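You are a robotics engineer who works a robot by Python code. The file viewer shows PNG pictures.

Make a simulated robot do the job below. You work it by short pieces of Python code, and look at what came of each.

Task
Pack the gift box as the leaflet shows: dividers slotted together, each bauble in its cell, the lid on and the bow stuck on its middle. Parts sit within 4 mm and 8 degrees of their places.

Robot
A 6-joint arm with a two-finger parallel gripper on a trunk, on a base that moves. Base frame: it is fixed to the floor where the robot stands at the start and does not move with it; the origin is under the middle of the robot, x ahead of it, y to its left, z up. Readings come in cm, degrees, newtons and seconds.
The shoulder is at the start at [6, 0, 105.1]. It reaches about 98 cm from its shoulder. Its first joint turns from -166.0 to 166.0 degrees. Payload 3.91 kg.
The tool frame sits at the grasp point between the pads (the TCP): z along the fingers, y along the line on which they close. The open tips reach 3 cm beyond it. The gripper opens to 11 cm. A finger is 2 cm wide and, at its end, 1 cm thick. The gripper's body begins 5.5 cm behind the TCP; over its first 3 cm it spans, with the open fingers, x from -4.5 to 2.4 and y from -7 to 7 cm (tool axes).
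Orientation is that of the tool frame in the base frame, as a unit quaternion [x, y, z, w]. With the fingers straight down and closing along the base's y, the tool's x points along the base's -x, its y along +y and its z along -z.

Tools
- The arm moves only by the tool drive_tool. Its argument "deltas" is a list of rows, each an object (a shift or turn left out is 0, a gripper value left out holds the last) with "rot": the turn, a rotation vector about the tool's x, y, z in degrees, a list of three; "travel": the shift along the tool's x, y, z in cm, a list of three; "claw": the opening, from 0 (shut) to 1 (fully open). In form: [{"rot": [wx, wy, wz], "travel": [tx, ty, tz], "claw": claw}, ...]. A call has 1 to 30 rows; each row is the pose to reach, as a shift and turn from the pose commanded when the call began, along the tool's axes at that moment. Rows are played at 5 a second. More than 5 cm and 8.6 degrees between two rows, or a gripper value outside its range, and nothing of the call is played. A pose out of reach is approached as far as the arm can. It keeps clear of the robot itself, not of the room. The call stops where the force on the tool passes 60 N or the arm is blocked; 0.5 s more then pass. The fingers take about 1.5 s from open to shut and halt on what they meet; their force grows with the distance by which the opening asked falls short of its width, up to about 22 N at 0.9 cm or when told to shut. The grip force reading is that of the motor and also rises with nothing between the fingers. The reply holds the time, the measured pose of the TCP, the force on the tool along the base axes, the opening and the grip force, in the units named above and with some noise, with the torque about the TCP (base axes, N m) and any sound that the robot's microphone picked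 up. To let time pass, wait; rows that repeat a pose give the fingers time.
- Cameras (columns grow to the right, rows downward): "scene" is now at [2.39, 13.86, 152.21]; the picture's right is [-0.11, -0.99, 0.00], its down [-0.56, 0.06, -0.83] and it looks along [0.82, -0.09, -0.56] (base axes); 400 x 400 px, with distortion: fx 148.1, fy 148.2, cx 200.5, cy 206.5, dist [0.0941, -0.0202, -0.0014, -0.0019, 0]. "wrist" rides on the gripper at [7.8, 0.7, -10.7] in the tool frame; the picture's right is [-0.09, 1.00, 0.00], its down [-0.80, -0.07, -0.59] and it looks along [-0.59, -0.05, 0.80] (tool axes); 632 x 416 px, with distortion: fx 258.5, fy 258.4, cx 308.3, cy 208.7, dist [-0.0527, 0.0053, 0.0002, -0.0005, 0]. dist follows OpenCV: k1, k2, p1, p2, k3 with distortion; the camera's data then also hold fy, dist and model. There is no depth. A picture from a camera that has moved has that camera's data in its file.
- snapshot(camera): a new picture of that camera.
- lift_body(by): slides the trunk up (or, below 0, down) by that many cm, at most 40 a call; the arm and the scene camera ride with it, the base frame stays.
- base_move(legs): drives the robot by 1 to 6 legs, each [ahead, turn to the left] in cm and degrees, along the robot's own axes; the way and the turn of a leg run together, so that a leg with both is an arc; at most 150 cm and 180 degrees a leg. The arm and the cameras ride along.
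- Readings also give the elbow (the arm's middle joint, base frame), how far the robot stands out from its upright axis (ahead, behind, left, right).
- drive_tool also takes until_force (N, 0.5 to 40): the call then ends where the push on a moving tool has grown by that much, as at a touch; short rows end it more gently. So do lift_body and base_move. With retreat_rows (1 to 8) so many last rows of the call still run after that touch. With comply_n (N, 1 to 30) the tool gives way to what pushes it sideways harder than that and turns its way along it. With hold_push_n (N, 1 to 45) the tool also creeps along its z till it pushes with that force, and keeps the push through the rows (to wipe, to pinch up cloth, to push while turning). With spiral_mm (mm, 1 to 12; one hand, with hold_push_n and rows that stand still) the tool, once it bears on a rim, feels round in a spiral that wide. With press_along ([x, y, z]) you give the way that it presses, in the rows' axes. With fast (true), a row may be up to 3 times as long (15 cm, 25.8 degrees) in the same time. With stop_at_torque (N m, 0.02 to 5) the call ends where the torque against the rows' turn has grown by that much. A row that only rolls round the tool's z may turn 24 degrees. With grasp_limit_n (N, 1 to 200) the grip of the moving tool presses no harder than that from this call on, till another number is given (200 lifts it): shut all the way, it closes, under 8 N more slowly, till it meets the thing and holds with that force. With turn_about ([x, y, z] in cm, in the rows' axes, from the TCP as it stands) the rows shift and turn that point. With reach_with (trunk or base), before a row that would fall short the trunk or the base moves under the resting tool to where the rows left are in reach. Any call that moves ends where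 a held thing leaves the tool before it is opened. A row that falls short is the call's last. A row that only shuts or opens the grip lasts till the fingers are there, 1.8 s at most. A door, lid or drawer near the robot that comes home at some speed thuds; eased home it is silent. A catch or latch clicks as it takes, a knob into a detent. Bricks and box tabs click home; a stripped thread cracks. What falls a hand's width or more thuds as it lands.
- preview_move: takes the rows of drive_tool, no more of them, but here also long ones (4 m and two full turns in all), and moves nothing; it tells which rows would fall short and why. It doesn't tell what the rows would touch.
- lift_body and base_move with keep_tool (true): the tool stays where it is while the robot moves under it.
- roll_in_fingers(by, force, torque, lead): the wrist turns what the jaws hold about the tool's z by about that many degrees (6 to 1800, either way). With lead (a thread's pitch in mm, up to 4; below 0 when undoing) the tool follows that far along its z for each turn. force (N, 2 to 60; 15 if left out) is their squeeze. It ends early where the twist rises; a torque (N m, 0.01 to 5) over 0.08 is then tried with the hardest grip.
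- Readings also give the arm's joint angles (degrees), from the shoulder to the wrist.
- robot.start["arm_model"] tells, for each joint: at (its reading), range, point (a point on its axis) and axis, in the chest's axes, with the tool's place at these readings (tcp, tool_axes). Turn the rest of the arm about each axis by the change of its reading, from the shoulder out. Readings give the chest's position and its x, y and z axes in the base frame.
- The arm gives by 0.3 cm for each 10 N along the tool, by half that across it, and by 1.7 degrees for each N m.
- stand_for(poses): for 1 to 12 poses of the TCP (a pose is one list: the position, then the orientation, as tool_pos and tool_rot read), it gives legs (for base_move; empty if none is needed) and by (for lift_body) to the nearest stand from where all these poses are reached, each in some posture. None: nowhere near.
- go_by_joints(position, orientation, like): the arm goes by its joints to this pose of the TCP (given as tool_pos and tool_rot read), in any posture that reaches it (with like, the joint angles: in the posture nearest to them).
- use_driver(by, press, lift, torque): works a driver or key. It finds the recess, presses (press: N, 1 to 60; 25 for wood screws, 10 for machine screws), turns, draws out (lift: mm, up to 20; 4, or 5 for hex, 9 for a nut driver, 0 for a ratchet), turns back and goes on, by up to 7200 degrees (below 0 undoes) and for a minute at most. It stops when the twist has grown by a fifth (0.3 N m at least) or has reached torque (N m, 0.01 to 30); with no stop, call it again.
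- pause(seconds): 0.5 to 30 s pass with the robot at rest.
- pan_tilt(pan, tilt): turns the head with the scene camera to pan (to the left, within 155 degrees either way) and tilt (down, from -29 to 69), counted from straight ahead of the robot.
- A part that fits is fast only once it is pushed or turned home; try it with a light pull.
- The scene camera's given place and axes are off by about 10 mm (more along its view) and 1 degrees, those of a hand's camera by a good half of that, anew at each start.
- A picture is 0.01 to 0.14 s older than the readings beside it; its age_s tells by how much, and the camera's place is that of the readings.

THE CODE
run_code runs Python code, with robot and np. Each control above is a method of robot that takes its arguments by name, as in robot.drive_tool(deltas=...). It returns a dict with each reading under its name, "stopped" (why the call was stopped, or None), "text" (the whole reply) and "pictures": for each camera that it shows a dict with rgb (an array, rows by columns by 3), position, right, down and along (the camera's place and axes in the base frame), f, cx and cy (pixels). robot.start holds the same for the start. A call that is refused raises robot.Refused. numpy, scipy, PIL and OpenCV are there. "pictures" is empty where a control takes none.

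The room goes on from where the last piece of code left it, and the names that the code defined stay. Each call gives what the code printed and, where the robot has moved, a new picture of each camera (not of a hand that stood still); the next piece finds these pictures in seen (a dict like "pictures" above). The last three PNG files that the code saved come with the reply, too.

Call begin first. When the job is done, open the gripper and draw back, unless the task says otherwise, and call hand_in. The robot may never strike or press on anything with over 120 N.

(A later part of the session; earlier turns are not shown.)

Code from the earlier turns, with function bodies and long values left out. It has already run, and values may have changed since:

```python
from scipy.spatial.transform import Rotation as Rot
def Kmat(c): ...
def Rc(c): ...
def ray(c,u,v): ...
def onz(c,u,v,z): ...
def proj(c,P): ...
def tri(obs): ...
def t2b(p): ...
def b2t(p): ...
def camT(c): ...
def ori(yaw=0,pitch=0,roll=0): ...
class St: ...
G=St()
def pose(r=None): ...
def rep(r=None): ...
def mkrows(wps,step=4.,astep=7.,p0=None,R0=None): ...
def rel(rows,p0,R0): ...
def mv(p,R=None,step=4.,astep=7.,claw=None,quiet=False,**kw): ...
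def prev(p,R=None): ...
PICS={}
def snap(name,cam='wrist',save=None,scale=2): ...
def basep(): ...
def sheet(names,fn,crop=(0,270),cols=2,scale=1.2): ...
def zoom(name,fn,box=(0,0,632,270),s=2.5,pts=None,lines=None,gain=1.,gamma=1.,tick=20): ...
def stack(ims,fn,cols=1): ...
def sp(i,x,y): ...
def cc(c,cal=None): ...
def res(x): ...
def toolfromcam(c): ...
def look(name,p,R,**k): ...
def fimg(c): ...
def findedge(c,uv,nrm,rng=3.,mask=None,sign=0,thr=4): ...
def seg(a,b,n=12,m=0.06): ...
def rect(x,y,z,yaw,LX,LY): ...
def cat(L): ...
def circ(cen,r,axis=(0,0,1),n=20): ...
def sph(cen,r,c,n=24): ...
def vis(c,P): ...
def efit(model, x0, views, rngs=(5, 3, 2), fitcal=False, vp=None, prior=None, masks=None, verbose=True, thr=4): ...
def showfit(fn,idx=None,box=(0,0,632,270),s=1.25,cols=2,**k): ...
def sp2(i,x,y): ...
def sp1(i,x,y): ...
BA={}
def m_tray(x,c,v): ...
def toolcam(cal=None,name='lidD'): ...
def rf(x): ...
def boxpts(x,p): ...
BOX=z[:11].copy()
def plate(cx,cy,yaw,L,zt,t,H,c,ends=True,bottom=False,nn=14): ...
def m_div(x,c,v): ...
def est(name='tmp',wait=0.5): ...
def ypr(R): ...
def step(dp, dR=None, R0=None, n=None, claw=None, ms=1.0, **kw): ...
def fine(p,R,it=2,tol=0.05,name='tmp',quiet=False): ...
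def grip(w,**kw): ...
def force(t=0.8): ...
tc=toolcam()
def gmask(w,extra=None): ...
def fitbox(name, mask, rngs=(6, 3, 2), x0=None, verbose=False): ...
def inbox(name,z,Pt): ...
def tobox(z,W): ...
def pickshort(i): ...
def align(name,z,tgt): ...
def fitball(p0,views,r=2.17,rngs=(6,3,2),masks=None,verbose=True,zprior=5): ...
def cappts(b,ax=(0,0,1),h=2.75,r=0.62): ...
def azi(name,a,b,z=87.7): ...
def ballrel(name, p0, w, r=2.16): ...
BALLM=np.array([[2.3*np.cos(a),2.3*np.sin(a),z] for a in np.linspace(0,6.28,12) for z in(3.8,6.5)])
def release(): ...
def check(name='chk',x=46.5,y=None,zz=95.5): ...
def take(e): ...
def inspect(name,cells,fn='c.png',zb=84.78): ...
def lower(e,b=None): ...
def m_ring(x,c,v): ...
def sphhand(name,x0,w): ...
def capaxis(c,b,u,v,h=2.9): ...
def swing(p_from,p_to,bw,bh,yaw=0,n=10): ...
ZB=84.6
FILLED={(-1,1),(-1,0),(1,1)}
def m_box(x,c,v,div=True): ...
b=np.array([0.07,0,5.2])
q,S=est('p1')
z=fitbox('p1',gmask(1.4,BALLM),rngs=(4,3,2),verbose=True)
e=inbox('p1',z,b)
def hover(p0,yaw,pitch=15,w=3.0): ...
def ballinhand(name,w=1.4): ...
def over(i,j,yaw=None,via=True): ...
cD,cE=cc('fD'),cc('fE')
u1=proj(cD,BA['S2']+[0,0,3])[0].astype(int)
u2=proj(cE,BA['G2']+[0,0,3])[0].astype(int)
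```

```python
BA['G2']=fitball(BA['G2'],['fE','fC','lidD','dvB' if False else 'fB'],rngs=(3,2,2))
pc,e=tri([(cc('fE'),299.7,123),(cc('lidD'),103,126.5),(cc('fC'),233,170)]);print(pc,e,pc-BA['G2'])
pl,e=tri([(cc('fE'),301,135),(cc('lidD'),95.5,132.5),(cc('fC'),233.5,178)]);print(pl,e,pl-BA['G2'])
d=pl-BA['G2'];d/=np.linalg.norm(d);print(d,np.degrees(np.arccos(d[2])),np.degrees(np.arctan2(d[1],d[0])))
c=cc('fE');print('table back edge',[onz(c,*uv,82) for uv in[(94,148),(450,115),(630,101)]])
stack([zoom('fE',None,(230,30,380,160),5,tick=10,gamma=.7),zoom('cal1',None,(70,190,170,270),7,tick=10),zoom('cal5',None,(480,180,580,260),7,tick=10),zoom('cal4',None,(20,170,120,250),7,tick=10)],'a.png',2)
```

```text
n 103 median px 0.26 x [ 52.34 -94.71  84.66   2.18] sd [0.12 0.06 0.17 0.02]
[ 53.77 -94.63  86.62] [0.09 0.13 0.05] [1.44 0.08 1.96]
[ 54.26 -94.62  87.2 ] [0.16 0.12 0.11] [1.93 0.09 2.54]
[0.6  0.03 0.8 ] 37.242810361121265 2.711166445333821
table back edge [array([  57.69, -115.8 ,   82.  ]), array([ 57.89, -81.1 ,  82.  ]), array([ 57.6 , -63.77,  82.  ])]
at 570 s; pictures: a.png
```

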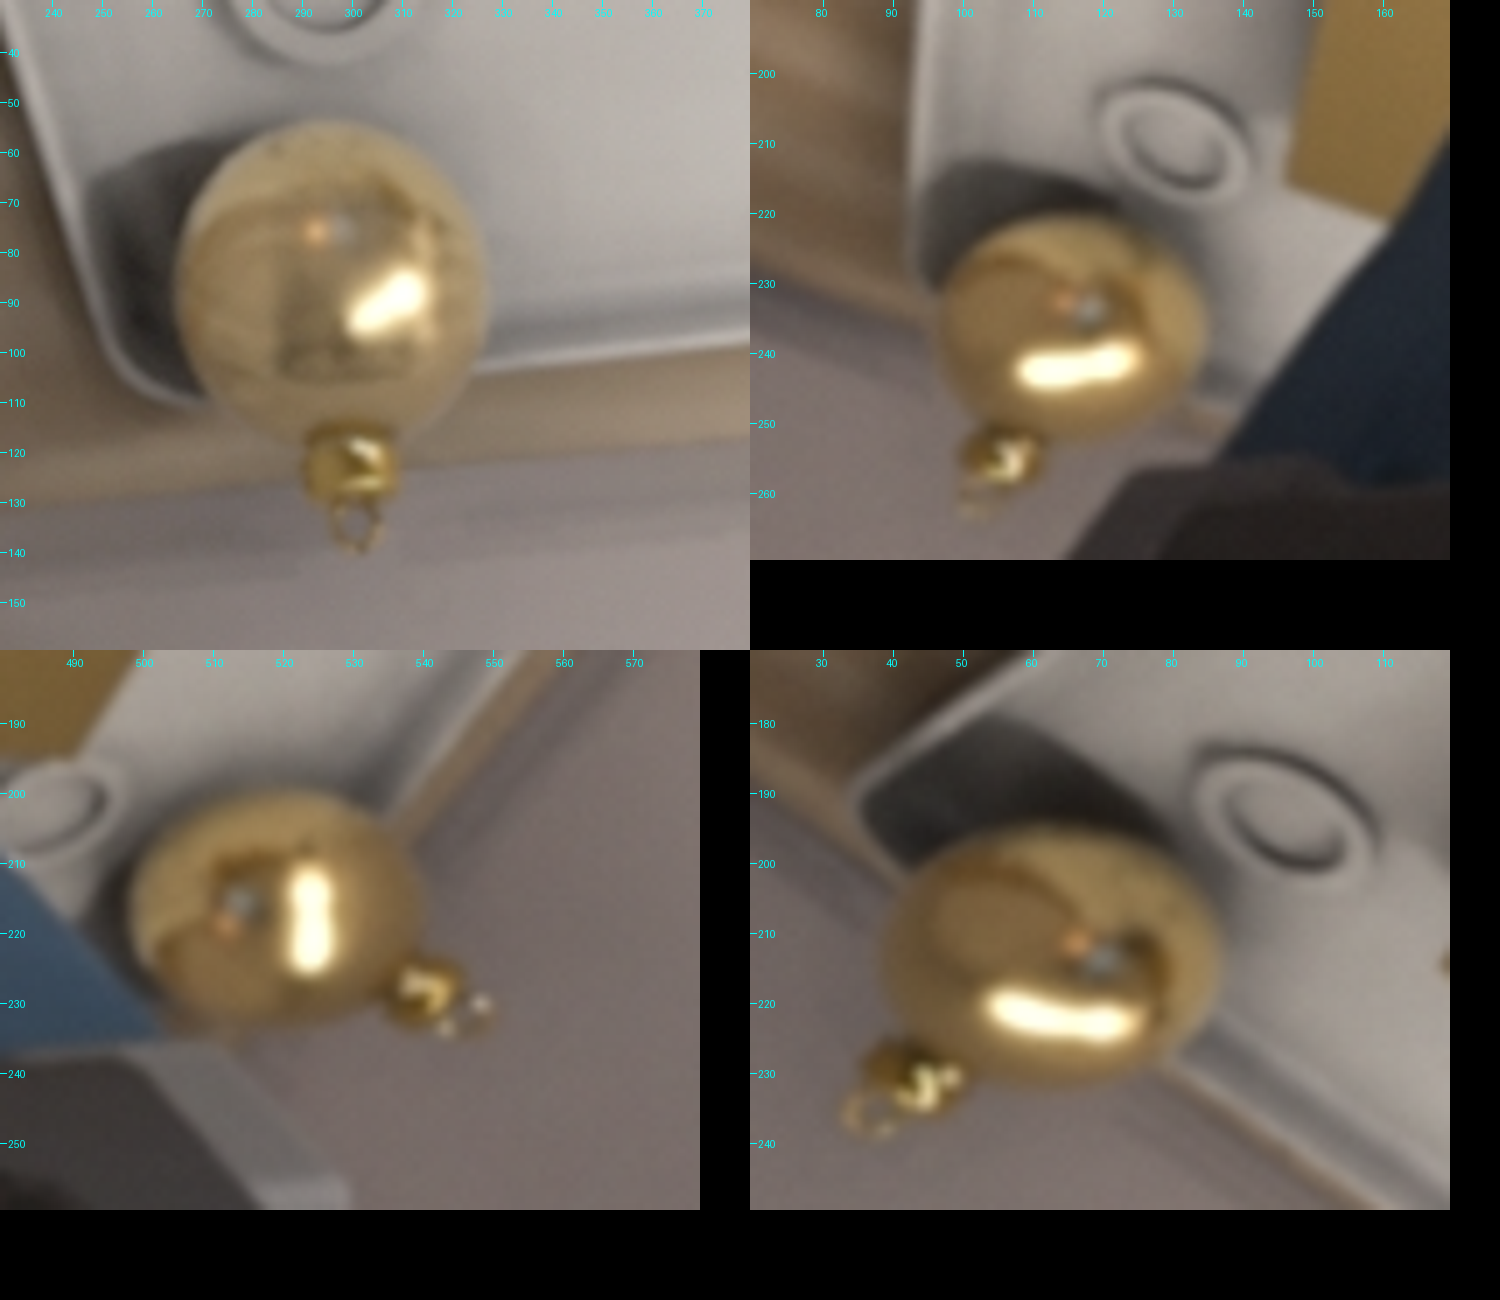

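```python
print(tri([(cc('dvD'),167,133),(cc('cal6'),117,40),(cc('rB'),515,36),(cc('cal2'),149,110)]))
print(tri([(cc('dvD'),586,82),(cc('cal1'),525,45),(cc('dvB'),545,179)]))
print(tri([(cc('lidD'),90,85),(cc('fE'),254,107),(cc('rB'),7,107)]))
print(tri([(cc('lidC'),533,28),(cc('fB'),508,183)]))
zoom('dvA','a.png',(280,0,420,120),7,tick=10)
zoom('cal3','b.png',(40,0,240,120),6,tick=10)
```

```text
(array([ 11.33, -99.07,  83.43]), array([0.2 , 0.22, 0.05, 0.17]))
(array([ 10.22, -66.67,  83.11]), array([0.09, 0.07, 0.16]))
(array([ 54.32, -98.23,  83.04]), array([0.18, 0.29, 0.13]))
(array([ 53.9 , -64.81,  82.59]), array([0.35, 0.35]))
at 570 s; pictures: a.png, b.png
```

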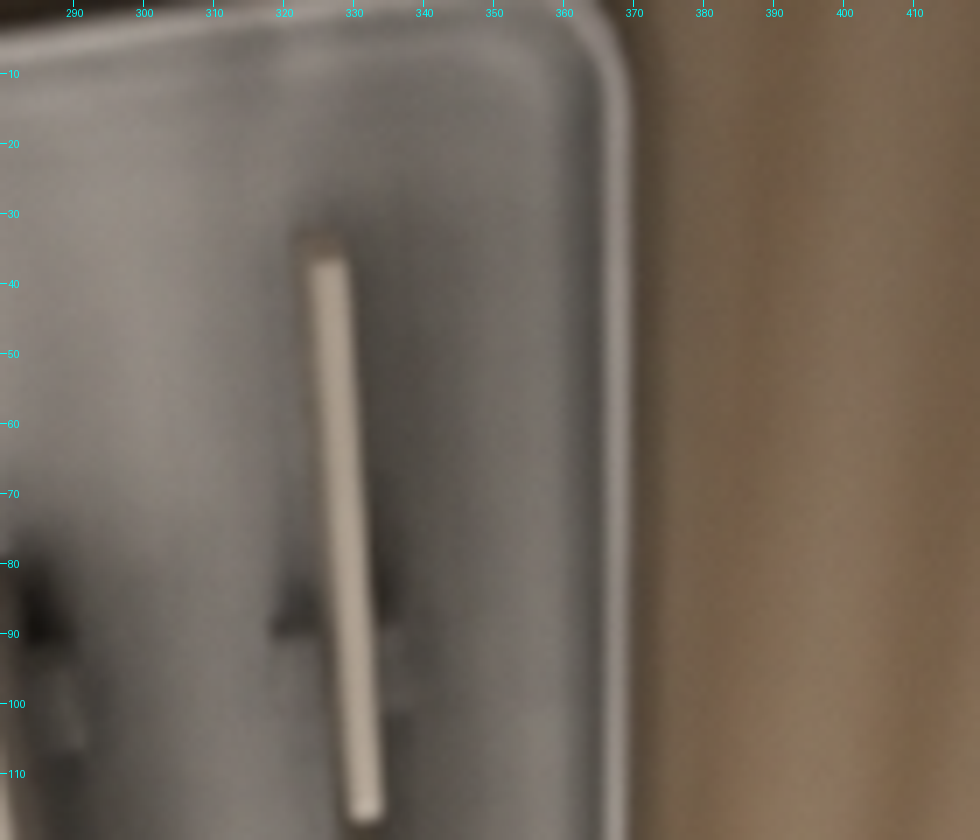

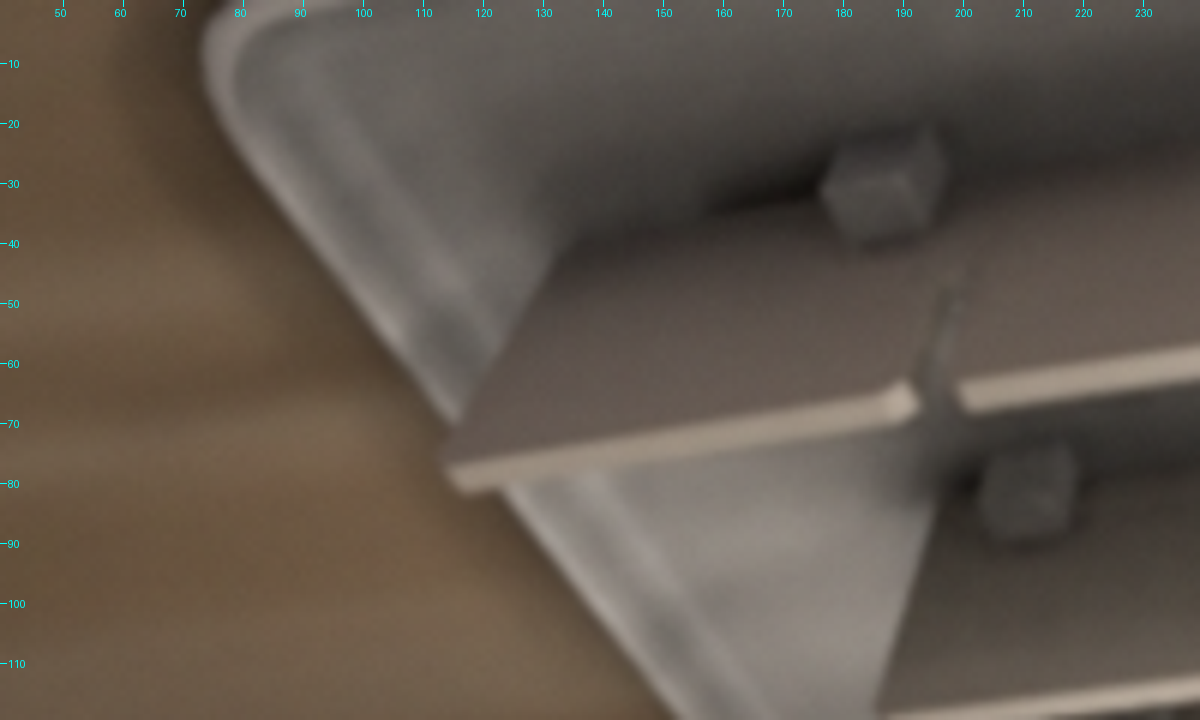

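```python
grip(5.6); G.last=robot.pause(seconds=0.8)
R=ori(0,18); bt=np.array([0,0,2.35]); pG=np.r_[BA['G2'][:2],84.6]; tg=pG-R.apply(bt)
mv(tg+[0,0,5.5],R); est('h0')
b=ballrel('h0',pG,5.6); p,S=toolfromcam(PICS['h0']); e=b-R.apply(bt)-p; print(b,e)
step([e[0],e[1],0],np.degrees((R*S.inv()).as_rotvec())); step([0,0,e[2]],ms=0.5,until_force=2.5);rep(); est('h1')
b=ballrel('h1',pG,5.6); p,S=toolfromcam(PICS['h1']); print(b,S.inv().apply(b-p))
showfit('a.png',box=(220,110,400,250),s=6,cols=1,tick=10)
```

```text
T [ 51.87 -94.74  92.21] ypr [ 0.32 18.23 -0.15] F [ 0.56 -0.25  0.3 ] tq [-0.03 -0.01 -0.03] w 5.61 g 0.0 J [21.8, 73.2, 0.0, 44.9, 9.2, 45.3, -27.3] elb [ 13.4  -82.25 125.8 ] stop None t 575.8
   > joints allow a turn about the tool's z of: [200.0, -140.0]
n 35 median px 0.19 x [ 52.24 -94.84  84.6    2.17] sd [0.03 0.01 0.03 0.01]
[ 52.24 -94.84  84.6 ] [-0.2  -0.03 -5.38]
T [ 51.49 -94.93  86.89] ypr [-0.06 17.66 -0.03] F [-0.14  0.69  0.4 ] tq [0.03 0.01 0.02] w 5.61 g 0.1 J [21.9, 78.4, 0.0, 42.3, 9.3, 43.1, -27.4] elb [ 13.65 -82.24 122.39] stop None t 579.4
   > joints allow a turn about the tool's z of: [200.0, -140.0]
n 37 median px 0.35 x [ 52.4  -94.78  84.6    2.18] sd [0.03 0.01 0.03 0.01]
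[ 52.4  -94.78  84.6 ] [-0.11  0.13  2.66]
at 580 s; pictures: scene, wrist, a.png
```

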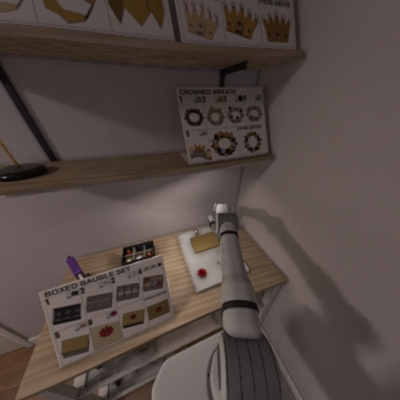

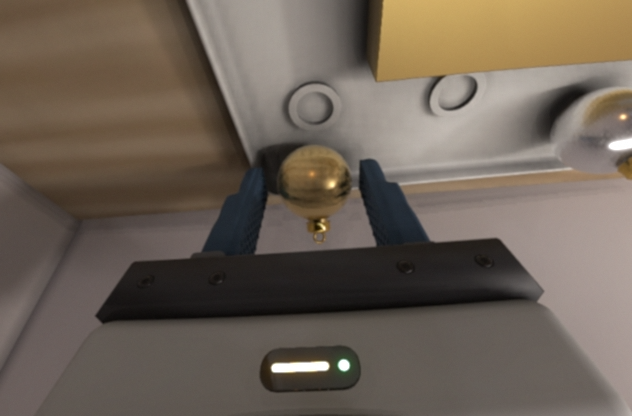

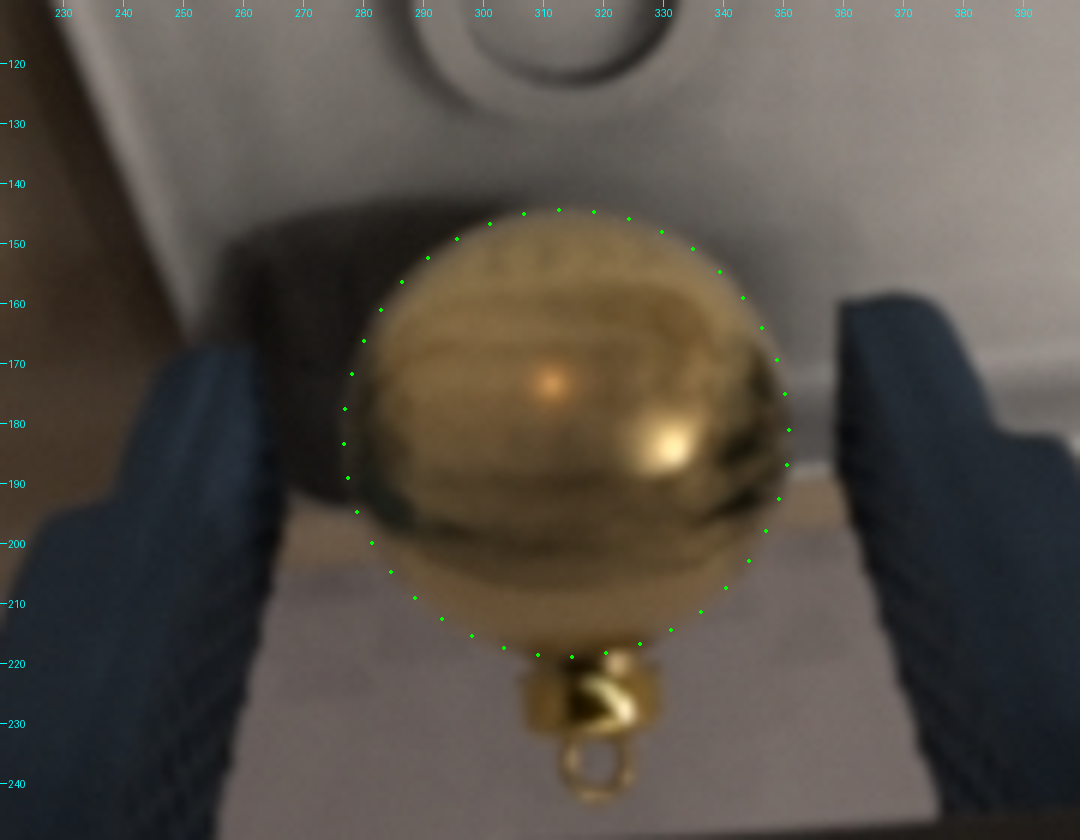

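```python
step([0.15,0.13,-0.25],until_force=2.5); est('h2'); grip(0,grasp_limit_n=6); est('h3',1.0); step([0,0,6],ms=0.6); est('h4'); rep()
bh=sphhand('h4',[0,0,2.35],4.3)
zoom('h4','a.png',(250,120,370,250),7,tick=10)
```

```text
T [ 51.71 -94.78  92.66] ypr [-0.38 17.64  0.38] F [-0.55 -0.47  0.1 ] tq [ 0.02 -0.    0.04] w 4.38 g 5.3 J [21.8, 72.6, 0.0, 45.3, 9.3, 45.9, -26.8] elb [ 13.15 -82.14 126.26] stop None t 586.8
   > mean force: [0.01, -0.12, -0.01]
n 27 median px 0.19 x [0.05 0.02 2.1  2.17] sd [0.07 0.01 0.12 0.02]
at 587 s; pictures: scene, wrist, a.png
```

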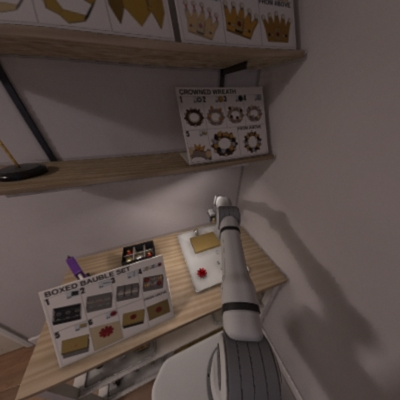

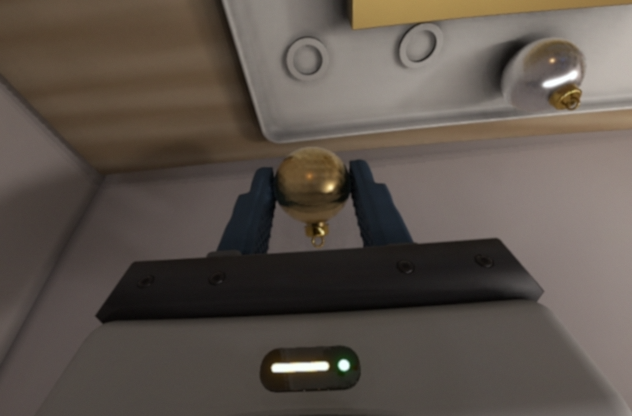

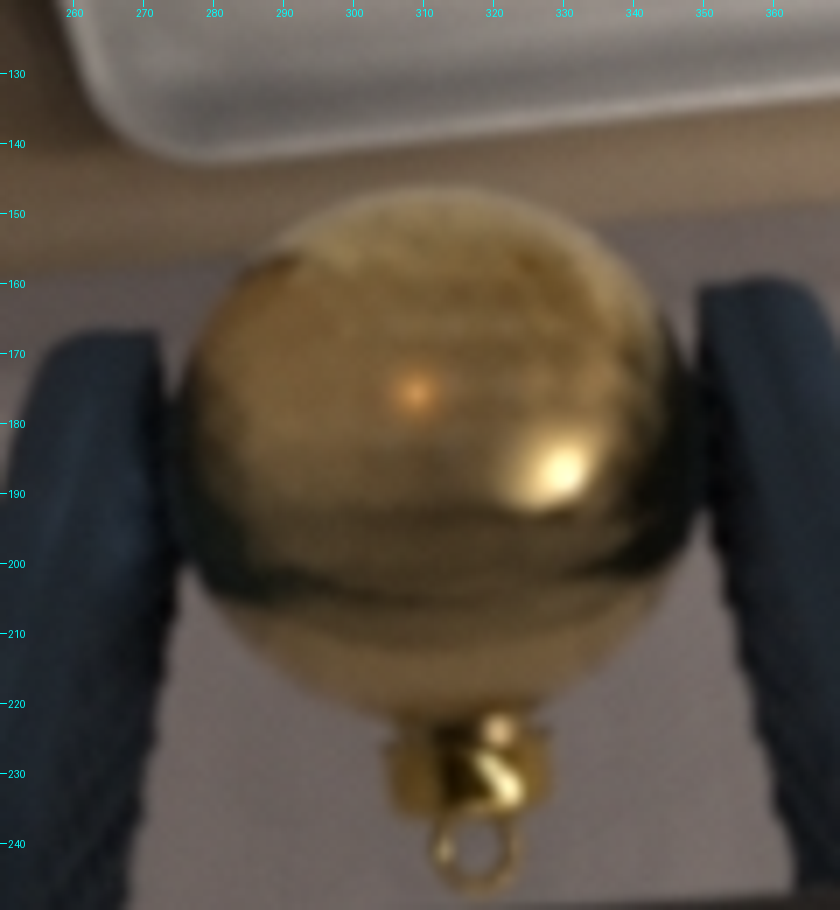

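```python
bh=np.array([0.0,0,2.2]); bw=np.array([29.42,-87.47,84.83])
R=ori(0,14); tg=bw-R.apply(bh)
mv(tg+[0,0,6],R,step=2.5); fine(tg+[0,0,1.2],R,it=2,name='h5')
step([0,0,-1.7],ms=0.08,until_force=1.8);rep(); q,S=est('h6'); print(q+S.apply(bh),force())
G.last=robot.drive_tool(deltas=[dict(claw=w/11) for w in(4.7,5,5.4,5.8,6.2)]); est('h7')
swing(14,-27,bw,np.array([0,0,1.95]),n=14)
fine(bw-ori(0,-27).apply([0,0,1.95]),ori(0,-27),it=1,name='h8')
bh=sphhand('h8',[0,0,1.95],6.2)
stack([zoom(n,None,(250,120,370,250),6,tick=10) for n in('h7','h8')],'a.png',2)
```

```text
T [ 28.58 -87.56  92.77] ypr [ 0.17 14.51 -0.08] F [-0.06 -0.08  0.  ] tq [-0.01  0.04 -0.01] w 4.38 g 5.1 J [23.3, 44.1, 0.0, 108.8, 22.4, 14.7, -44.3] elb [  4.65 -79.69 144.01] stop None t 589.4
   > joints allow a turn about the tool's z of: [210.0, -130.0]
fine err [-0.05 -0.12 -0.16] [-0.07 -0.01 -0.14]
T [ 28.85 -87.33  86.73] ypr [ 0.12 14.06  0.06] F [ 0.03 -0.14  1.  ] tq [-0.    0.01  0.02] w 4.38 g 4.9 J [23.1, 51.9, 0.0, 106.1, 31.2, 10.6, -53.1] elb [  7.61 -80.71 139.69] stop stopped in row 20: the force on the tool changed by as much as was asked; the commanded pose now lies on the row's line, as far along as the tool got t 597.2
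   > joints allow a turn about the tool's z of: [230.0, -120.0]
   > stopped in row 20: the force on the tool changed by as much as was asked; the commanded pose now lies on the row's line, as far along as the tool got
[ 29.36 -87.38  84.67] [0.07 0.27 0.71]
T [ 30.33 -87.41  86.86] ypr [  0.3  -26.85   0.33] F [-0.33  0.22 -0.4 ] tq [ 0.02 -0.04 -0.01] w 6.21 g 0.0 J [17.8, 67.0, 0.0, 70.9, -8.2, 68.1, -12.9] elb [ 13.16 -79.11 130.13] stop None t 603.4
   > joints allow a turn about the tool's z of: [180.0, -160.0]
fine err [ 0.04 -0.08  0.  ] [ 0.2   0.01 -0.15]
n 41 median px 0.17 x [ 0.15 -0.05  1.8   2.16] sd [0.07 0.01 0.11 0.02]
at 605 s; pictures: scene, wrist, a.png
```

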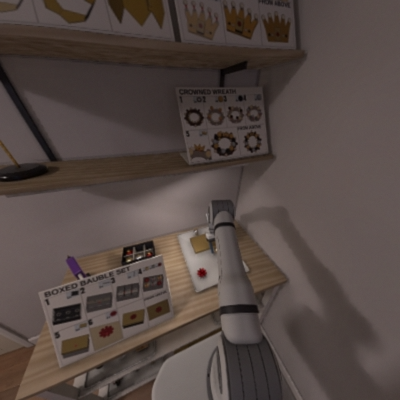

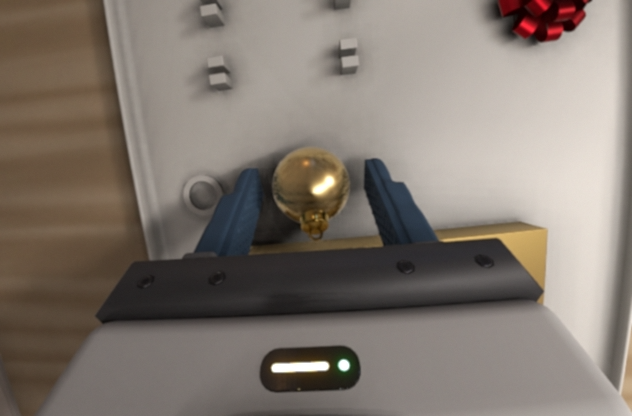

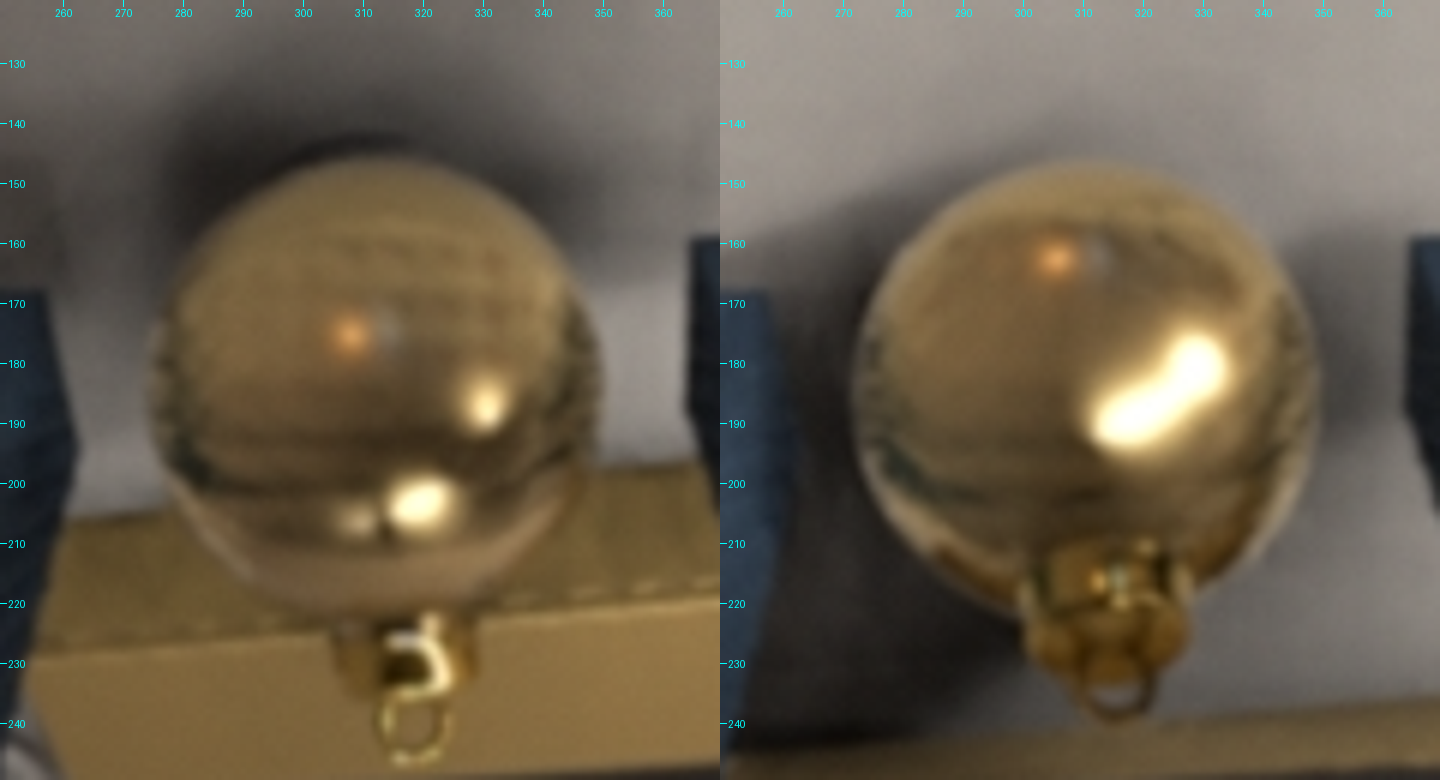

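```python
pl,e=tri([(cc('h7'),318.5,245.7),(cc('h8'),315.5,238.5)]); bc,e2=tri([(cc('h7'),312.3,183.8),(cc('h8'),310.3,185.2)]); d=pl-bc; print(pl,e,bc,e2,d,np.linalg.norm(d))
p,S=toolfromcam(PICS['h8']); ax1=S.inv().apply(d/np.linalg.norm(d)); ax2=capaxis(tc,bh,314,226); print(ax1,ax2)
ax=(ax1+ax2)/2; ax/=np.linalg.norm(ax)
grip(0,grasp_limit_n=6); est('h3',1.0); step([0,0,5],ms=0.5); est('h4'); bh=sphhand('h4',[0.05,0,1.95],4.3); bh=(bh+[0.05,0,1.95])/2
R=ori(0,14); a=R.apply(ax); v=np.cross(a,[0,0,1]); R=Rot.from_rotvec(v/np.linalg.norm(v)*np.arcsin(np.linalg.norm(v)))*R; print(ypr(R),R.apply(ax))
tg=bw-R.apply(bh)
mv(tg+[0,0,6],R,astep=3); fine(tg+[0,0,1.2],R,it=2,name='h5')
step([0,0,-1.7],ms=0.08,until_force=1.8);rep(); q,S=est('h6'); print(q+S.apply(bh),force())
G.last=robot.drive_tool(deltas=[dict(claw=w/11) for w in(4.7,5,5.4,5.8,6.2)]); est('h7')
step([0,0,9],ms=1); look('h9',[36,-87.5,95],ori(0,0),astep=3)
stack([zoom(n,None,(250,120,370,250),6,tick=10) for n in('h6','h7')],'a.png',2)
ZB=84.85; b=ballrel('h9',[29.5,-87.55],6.2)
zoom('h9','b.png',(250,5,370,105),8,tick=10,pts=proj(cc('h9'),np.vstack([sph(b,2.17,cc('h9'))[0],cappts(b,h=2.85,r=.68)[:16]])))
```

```text
[ 31.72 -87.35  87.28] [0.04 0.04] [ 29.26 -87.47  84.66] [0. 0.] [2.46 0.12 2.62] 3.5936865250410768
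[-0.28  0.03 -0.96] [-0.19  0.03 -0.98]
n 19 median px 0.3 x [-0.16 -0.04  2.17  2.15] sd [0.08 0.02 0.13 0.02]
[-0.45 13.68  1.88] [0. 0. 1.]
T [ 29.02 -87.34  92.71] ypr [-0.44 13.36  1.79] F [0.39 0.22 0.5 ] tq [ 0.01 -0.01  0.02] w 4.41 g 4.9 J [23.5, 45.0, 0.0, 106.8, 23.0, 17.8, -44.3] elb [  4.76 -80.04 143.68] stop None t 613.7
   > joints allow a turn about the tool's z of: [220.0, -130.0]
fine err [ 0.06  0.16 -0.05] [-0.19  0.02 -0.16]
T [ 28.92 -87.7   86.7 ] ypr [-0.38 13.7   2.15] F [0.06 0.08 0.8 ] tq [0.01 0.   0.01] w 4.41 g 5.1 J [23.8, 52.3, 0.0, 105.2, 34.7, 12.9, -56.8] elb [  7.65 -81.12 139.38] stop stopped in row 19: the force on the tool changed by as much as was asked; the commanded pose now lies on the row's line, as far along as the tool got t 621.4
   > joints allow a turn about the tool's z of: [230.0, -110.0]
   > stopped in row 19: the force on the tool changed by as much as was asked; the commanded pose now lies on the row's line, as far along as the tool got
[ 29.37 -87.56  84.77] [0.01 0.2  1.07]
T [ 35.89 -87.64  95.09] ypr [-0.14 -0.14 -0.08] F [ 0.31 -0.08 -0.3 ] tq [ 0.01  0.   -0.01] w 6.25 g 0.1 J [18.8, 52.1, 0.0, 83.6, -0.2, 44.4, -18.5] elb [  8.92 -78.31 139.55] stop None t 628.3
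   > joints allow a turn about the tool's z of: [190.0, -150.0]
n 39 median px 0.2 x [ 29.59 -87.5   84.85   2.16] sd [0.01 0.01 0.03 0.01]
at 629 s; pictures: scene, wrist, a.png, b.png
```

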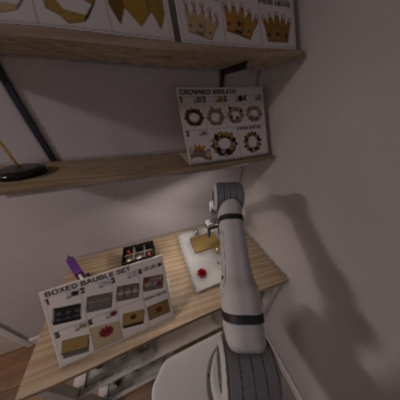

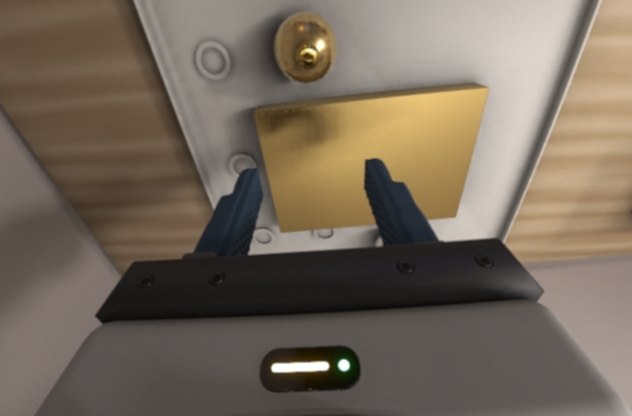

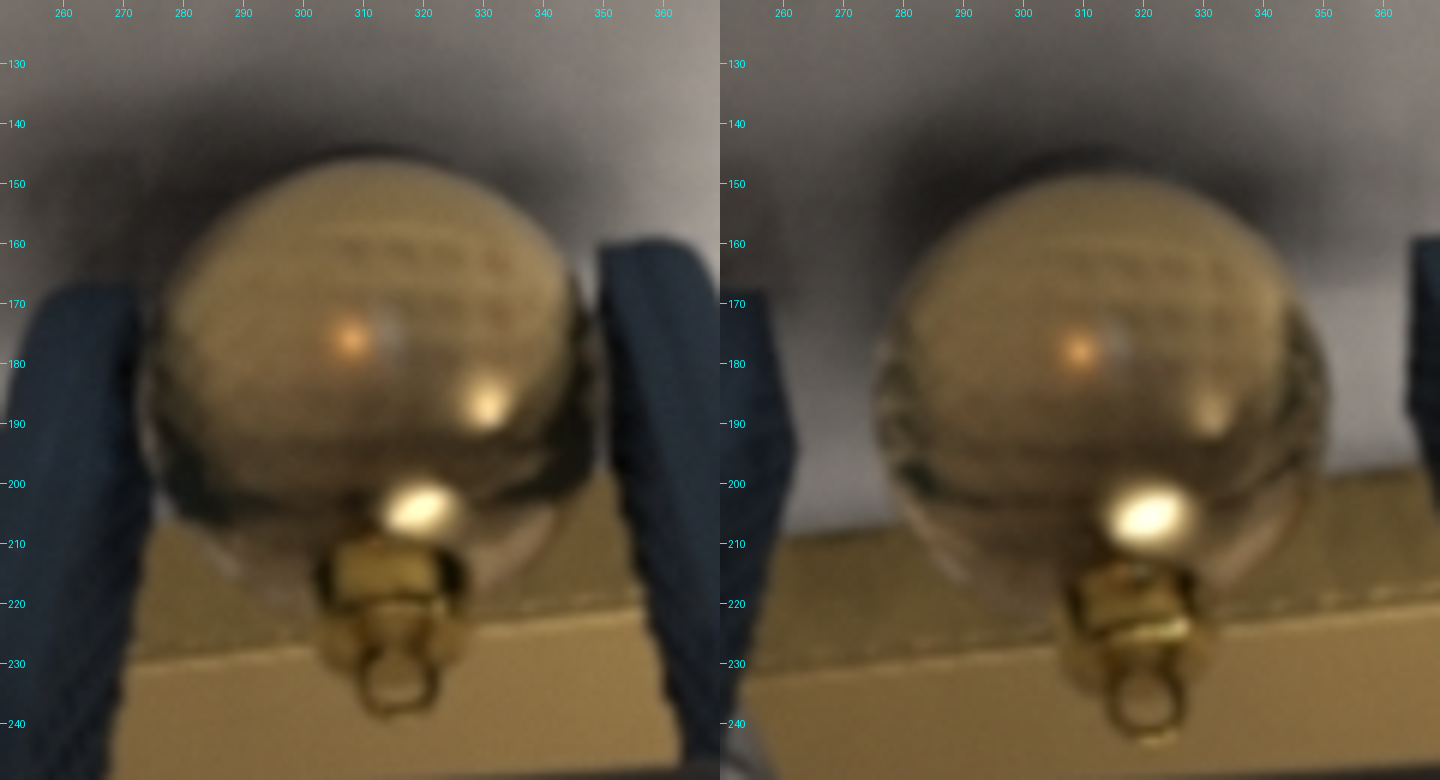

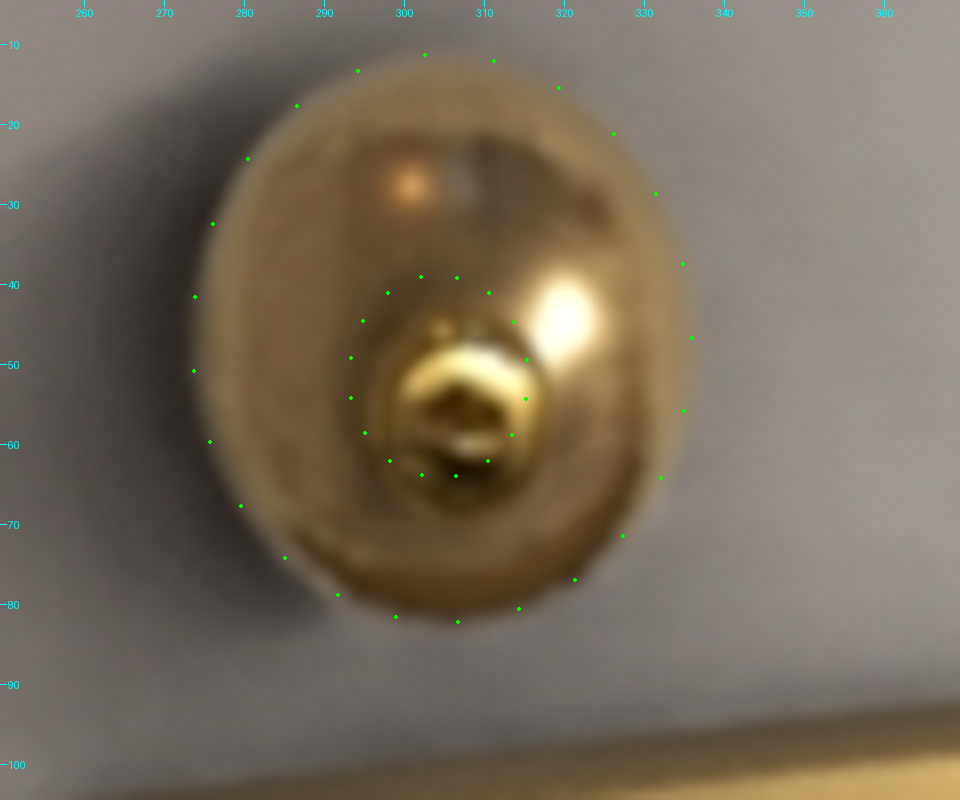

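```python
axw=capaxis(cc('h9'),b,307.2,56.5,2.85); print(axw)
def hoverR(p0,R,w=3.0):
    G.bt=np.array([0,0,5.2]); G.pitch=0; off=R.apply(G.bt); tg=np.r_[p0[:2],ZB]-off
    grip(w); mv(tg+[0,0,5.5],R,quiet=True); mv(tg+[0,0,2.5],R,quiet=True); est('h0')
    b=ballrel('h0',p0,w); p,S=toolfromcam(PICS['h0']); e=b-off+[0,0,2.5]-p
    print('ball',b,'err',e); step(e,np.degrees((R*S.inv()).as_rotvec()))
    est('h1'); b=ballrel('h1',b,w); p,S=toolfromcam(PICS['h1']); e=b-off-p; print('ball',b,'to go',e,ypr(S)); rep()
    showfit('a.png',box=(240,60,380,220),s=6,cols=1,tick=10)
    return e
v=np.cross([0,0,1],axw); R=Rot.from_rotvec(v)*ori(0,0); print(ypr(R)); ZB=84.8
e=hoverR(b,R)
if np.abs(e[:2]).max()<0.3 and take(e): e=over(1,-1)
ZB=84.6
```

```text
[0.09 0.05 0.99]
[-0.14 -5.42 -3.  ]
n 32 median px 0.21 x [ 29.36 -87.48  84.8    2.17] sd [0.02 0.01 0.03 0.01]
ball [ 29.36 -87.48  84.8 ] err [-0.17  0.07 -0.15]
n 31 median px 0.22 x [ 29.29 -87.54  84.8    2.17] sd [0.02 0.02 0.03 0.01]
ball [ 29.29 -87.54  84.8 ] to go [-0.1   0.07 -2.55] [-0.18 -5.16 -2.69]
T [ 30.01 -87.14  92.48] ypr [-0.07 -5.19 -2.51] F [-0.25  0.53  0.3 ] tq [0. 0. 0.] w 3.03 g 0.1 J [18.9, 50.4, 0.0, 93.2, -6.4, 40.6, -13.7] elb [  8.31 -78.13 140.46] stop None t 634.7
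   > mean force: [-0.37, 0.14, -0.02]
T [ 29.95 -87.14  90.07] ypr [ 0.03 -5.25 -2.72] F [-0.69 -0.5   0.3 ] tq [-0.04 -0.03 -0.01] w 3.03 g 0.0 J [18.9, 53.1, 0.0, 92.8, -6.7, 38.4, -13.3] elb [  9.07 -78.41 138.98] stop None t 636.5
   > joints allow a turn about the tool's z of: [180.0, -160.0]
w 1.36 g 5.9 in hand [0.11 0.01 5.2 ]
n 145 median px 0.17 x [ 43.69 -39.5   -1.15   0.02] sd [0.01 0.01 0.07 0.01]
in hand [ 0.17 -0.01  5.2 ] [0.  0.  5.2] in box [ 2.77 -5.74 91.31] cell [ 2.9  -5.81] w 1.36
at 649 s; pictures: scene, wrist, b.png, a.png
```

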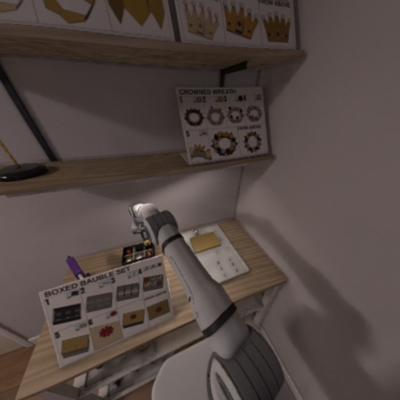

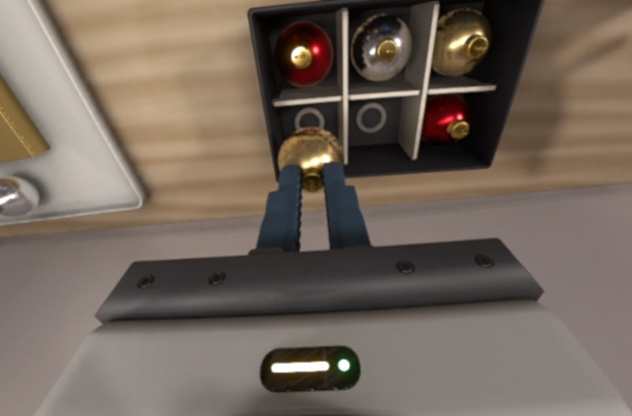

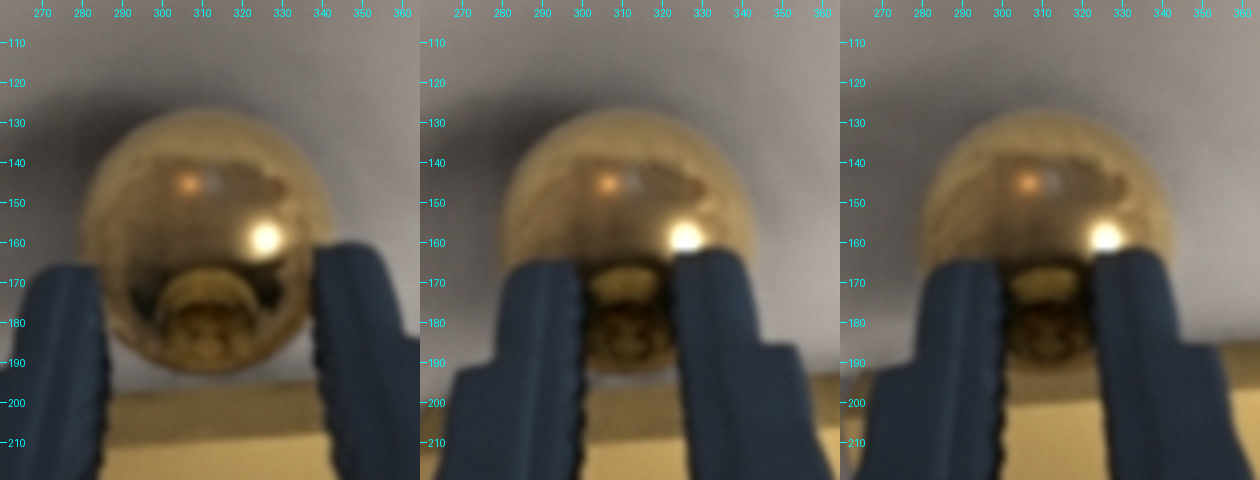

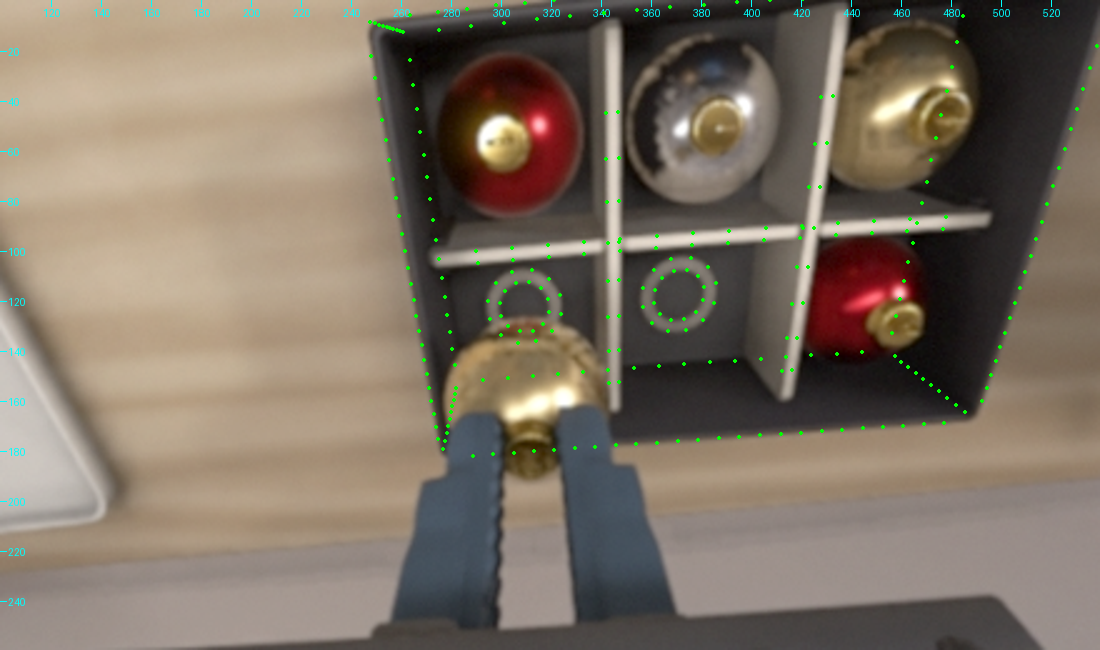

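```python
def lower(b):
    mk=gmask(1.4,BALLM+G.bt-[0,0,5.15])
    e=inbox('p0',G.z,b)
    d=Rot.from_euler('z',G.z[2],degrees=True).apply(np.r_[G.cell-e[:2],0]); S=toolfromcam(PICS['p0'])[1]
    if np.abs(d).max()>1: return False
    step(d,np.degrees((G.R*S.inv()).as_rotvec())); step([0,0,85.5-e[2]],ms=0.4,until_force=2.5);rep()
    if G.last['stopped']: return False
    st=None
    for k in range(4):
        est('p1'); z=fitbox('p1',mk,rngs=(4,3,2),verbose=True); e=inbox('p1',z,b); f=force(); print('in box',e,f)
        off=np.abs(G.cell-e[:2]).max()
        if k and off<0.1 and e[2]<85.15 and (st or f[2]>0.5): return True
        d=Rot.from_euler('z',z[2],degrees=True).apply(np.r_[G.cell-e[:2],0.03])
        if off>0.45 or k==3: return False
        step(d)
        if off<0.2: step([0,0,84.5-e[2]],ms=0.06,until_force=1.8); st=G.last['stopped']; print(st)
ok=lower(np.array([0.1,0,5.27])); print(ok)
```

```text
T [ 46.73 -45.23  90.79] ypr [-0.86 -0.    0.  ] F [ 0.64 -0.66  0.1 ] tq [ 0.    0.   -0.01] w 1.36 g 5.5 J [-17.5, 72.9, 0.0, 46.2, 0.1, 61.0, 18.5] elb [ 14.25 -55.75 126.04] stop None t 653.2
   > joints allow a turn about the tool's z of: [150.0, -190.0]
n 124 median px 0.13 x [ 43.75 -39.44  -1.22  -0.11] sd [0.01 0.01 0.07 0.01]
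in box [ 3.11 -5.8  85.6 ] [ 0.25  0.12 -0.34]
n 126 median px 0.12 x [ 43.78 -39.39  -1.27  -0.02] sd [0.01 0.01 0.07 0.01]
in box [ 2.95 -5.88 85.63] [-0.01 -0.14  0.11]
stopped in row 17: the force on the tool changed by as much as was asked; the commanded pose now lies on the row's line, as far along as the tool got
n 121 median px 0.15 x [ 43.57 -39.41  -1.22   0.  ] sd [0.01 0.01 0.07 0.01]
in box [ 2.9  -5.83 84.73] [-0.05  0.11  1.  ]
True
at 662 s; pictures: scene, wrist
```

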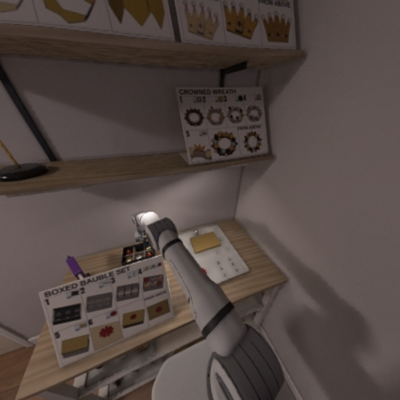

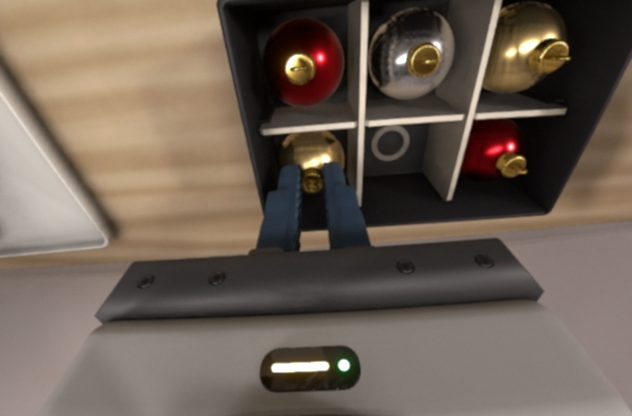

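```python
release(); FILLED.add((1,-1)); inspect('r1',FILLED)
mv([44,-62,97],ori(0,0),quiet=True)
BA['S2']=fitball(BA['S2'],['fD','fE','fC','fB'],zprior=0.05,rngs=(3,2,2))
axw=capaxis(cc('fD'),BA['S2'],298.7,76.5,2.85); print(axw)
e=hoverR(BA['S2'],ori(0,0))
zoom('fD','b.png',(260,20,340,110),8,tick=10,pts=proj(cc('fD'),np.vstack([sph(BA['S2'],2.17,cc('fD'))[0],cappts(BA['S2'],h=2.85,r=.68)[:16]])))
```

```text
n 143 median px 0.17 x [ 43.68 -39.47  -1.14   0.06] sd [0.01 0.01 0.07 0.01]
n 78 median px 0.3 x [ 50.14 -79.17  84.55   2.19] sd [0.05 0.04 0.05 0.01]
[0.01 0.03 1.  ]
n 26 median px 0.67 x [ 50.08 -79.32  84.59   2.11] sd [0.02 0.02 0.03 0.01]
ball [ 50.08 -79.32  84.59] err [-0.07 -0.12 -0.36]
n 23 median px 0.65 x [ 50.09 -79.3   84.59   2.1 ] sd [0.03 0.02 0.03 0.01]
ball [ 50.09 -79.3   84.59] to go [-0.03 -0.04 -2.4 ] [-0.05  0.05  0.2 ]
T [ 50.17 -79.26  92.11] ypr [-0.14  0.03  0.11] F [-0.03  0.5  -0.2 ] tq [-0.    0.01 -0.03] w 3.04 g 0.1 J [9.2, 73.4, 0.0, 42.9, 0.3, 63.7, -9.1] elb [ 15.72 -73.78 125.93] stop None t 672.3
   > mean force: [-0.23, -0.04, -0.37]
at 672 s; pictures: scene, wrist, c.png, a.png, b.png
```

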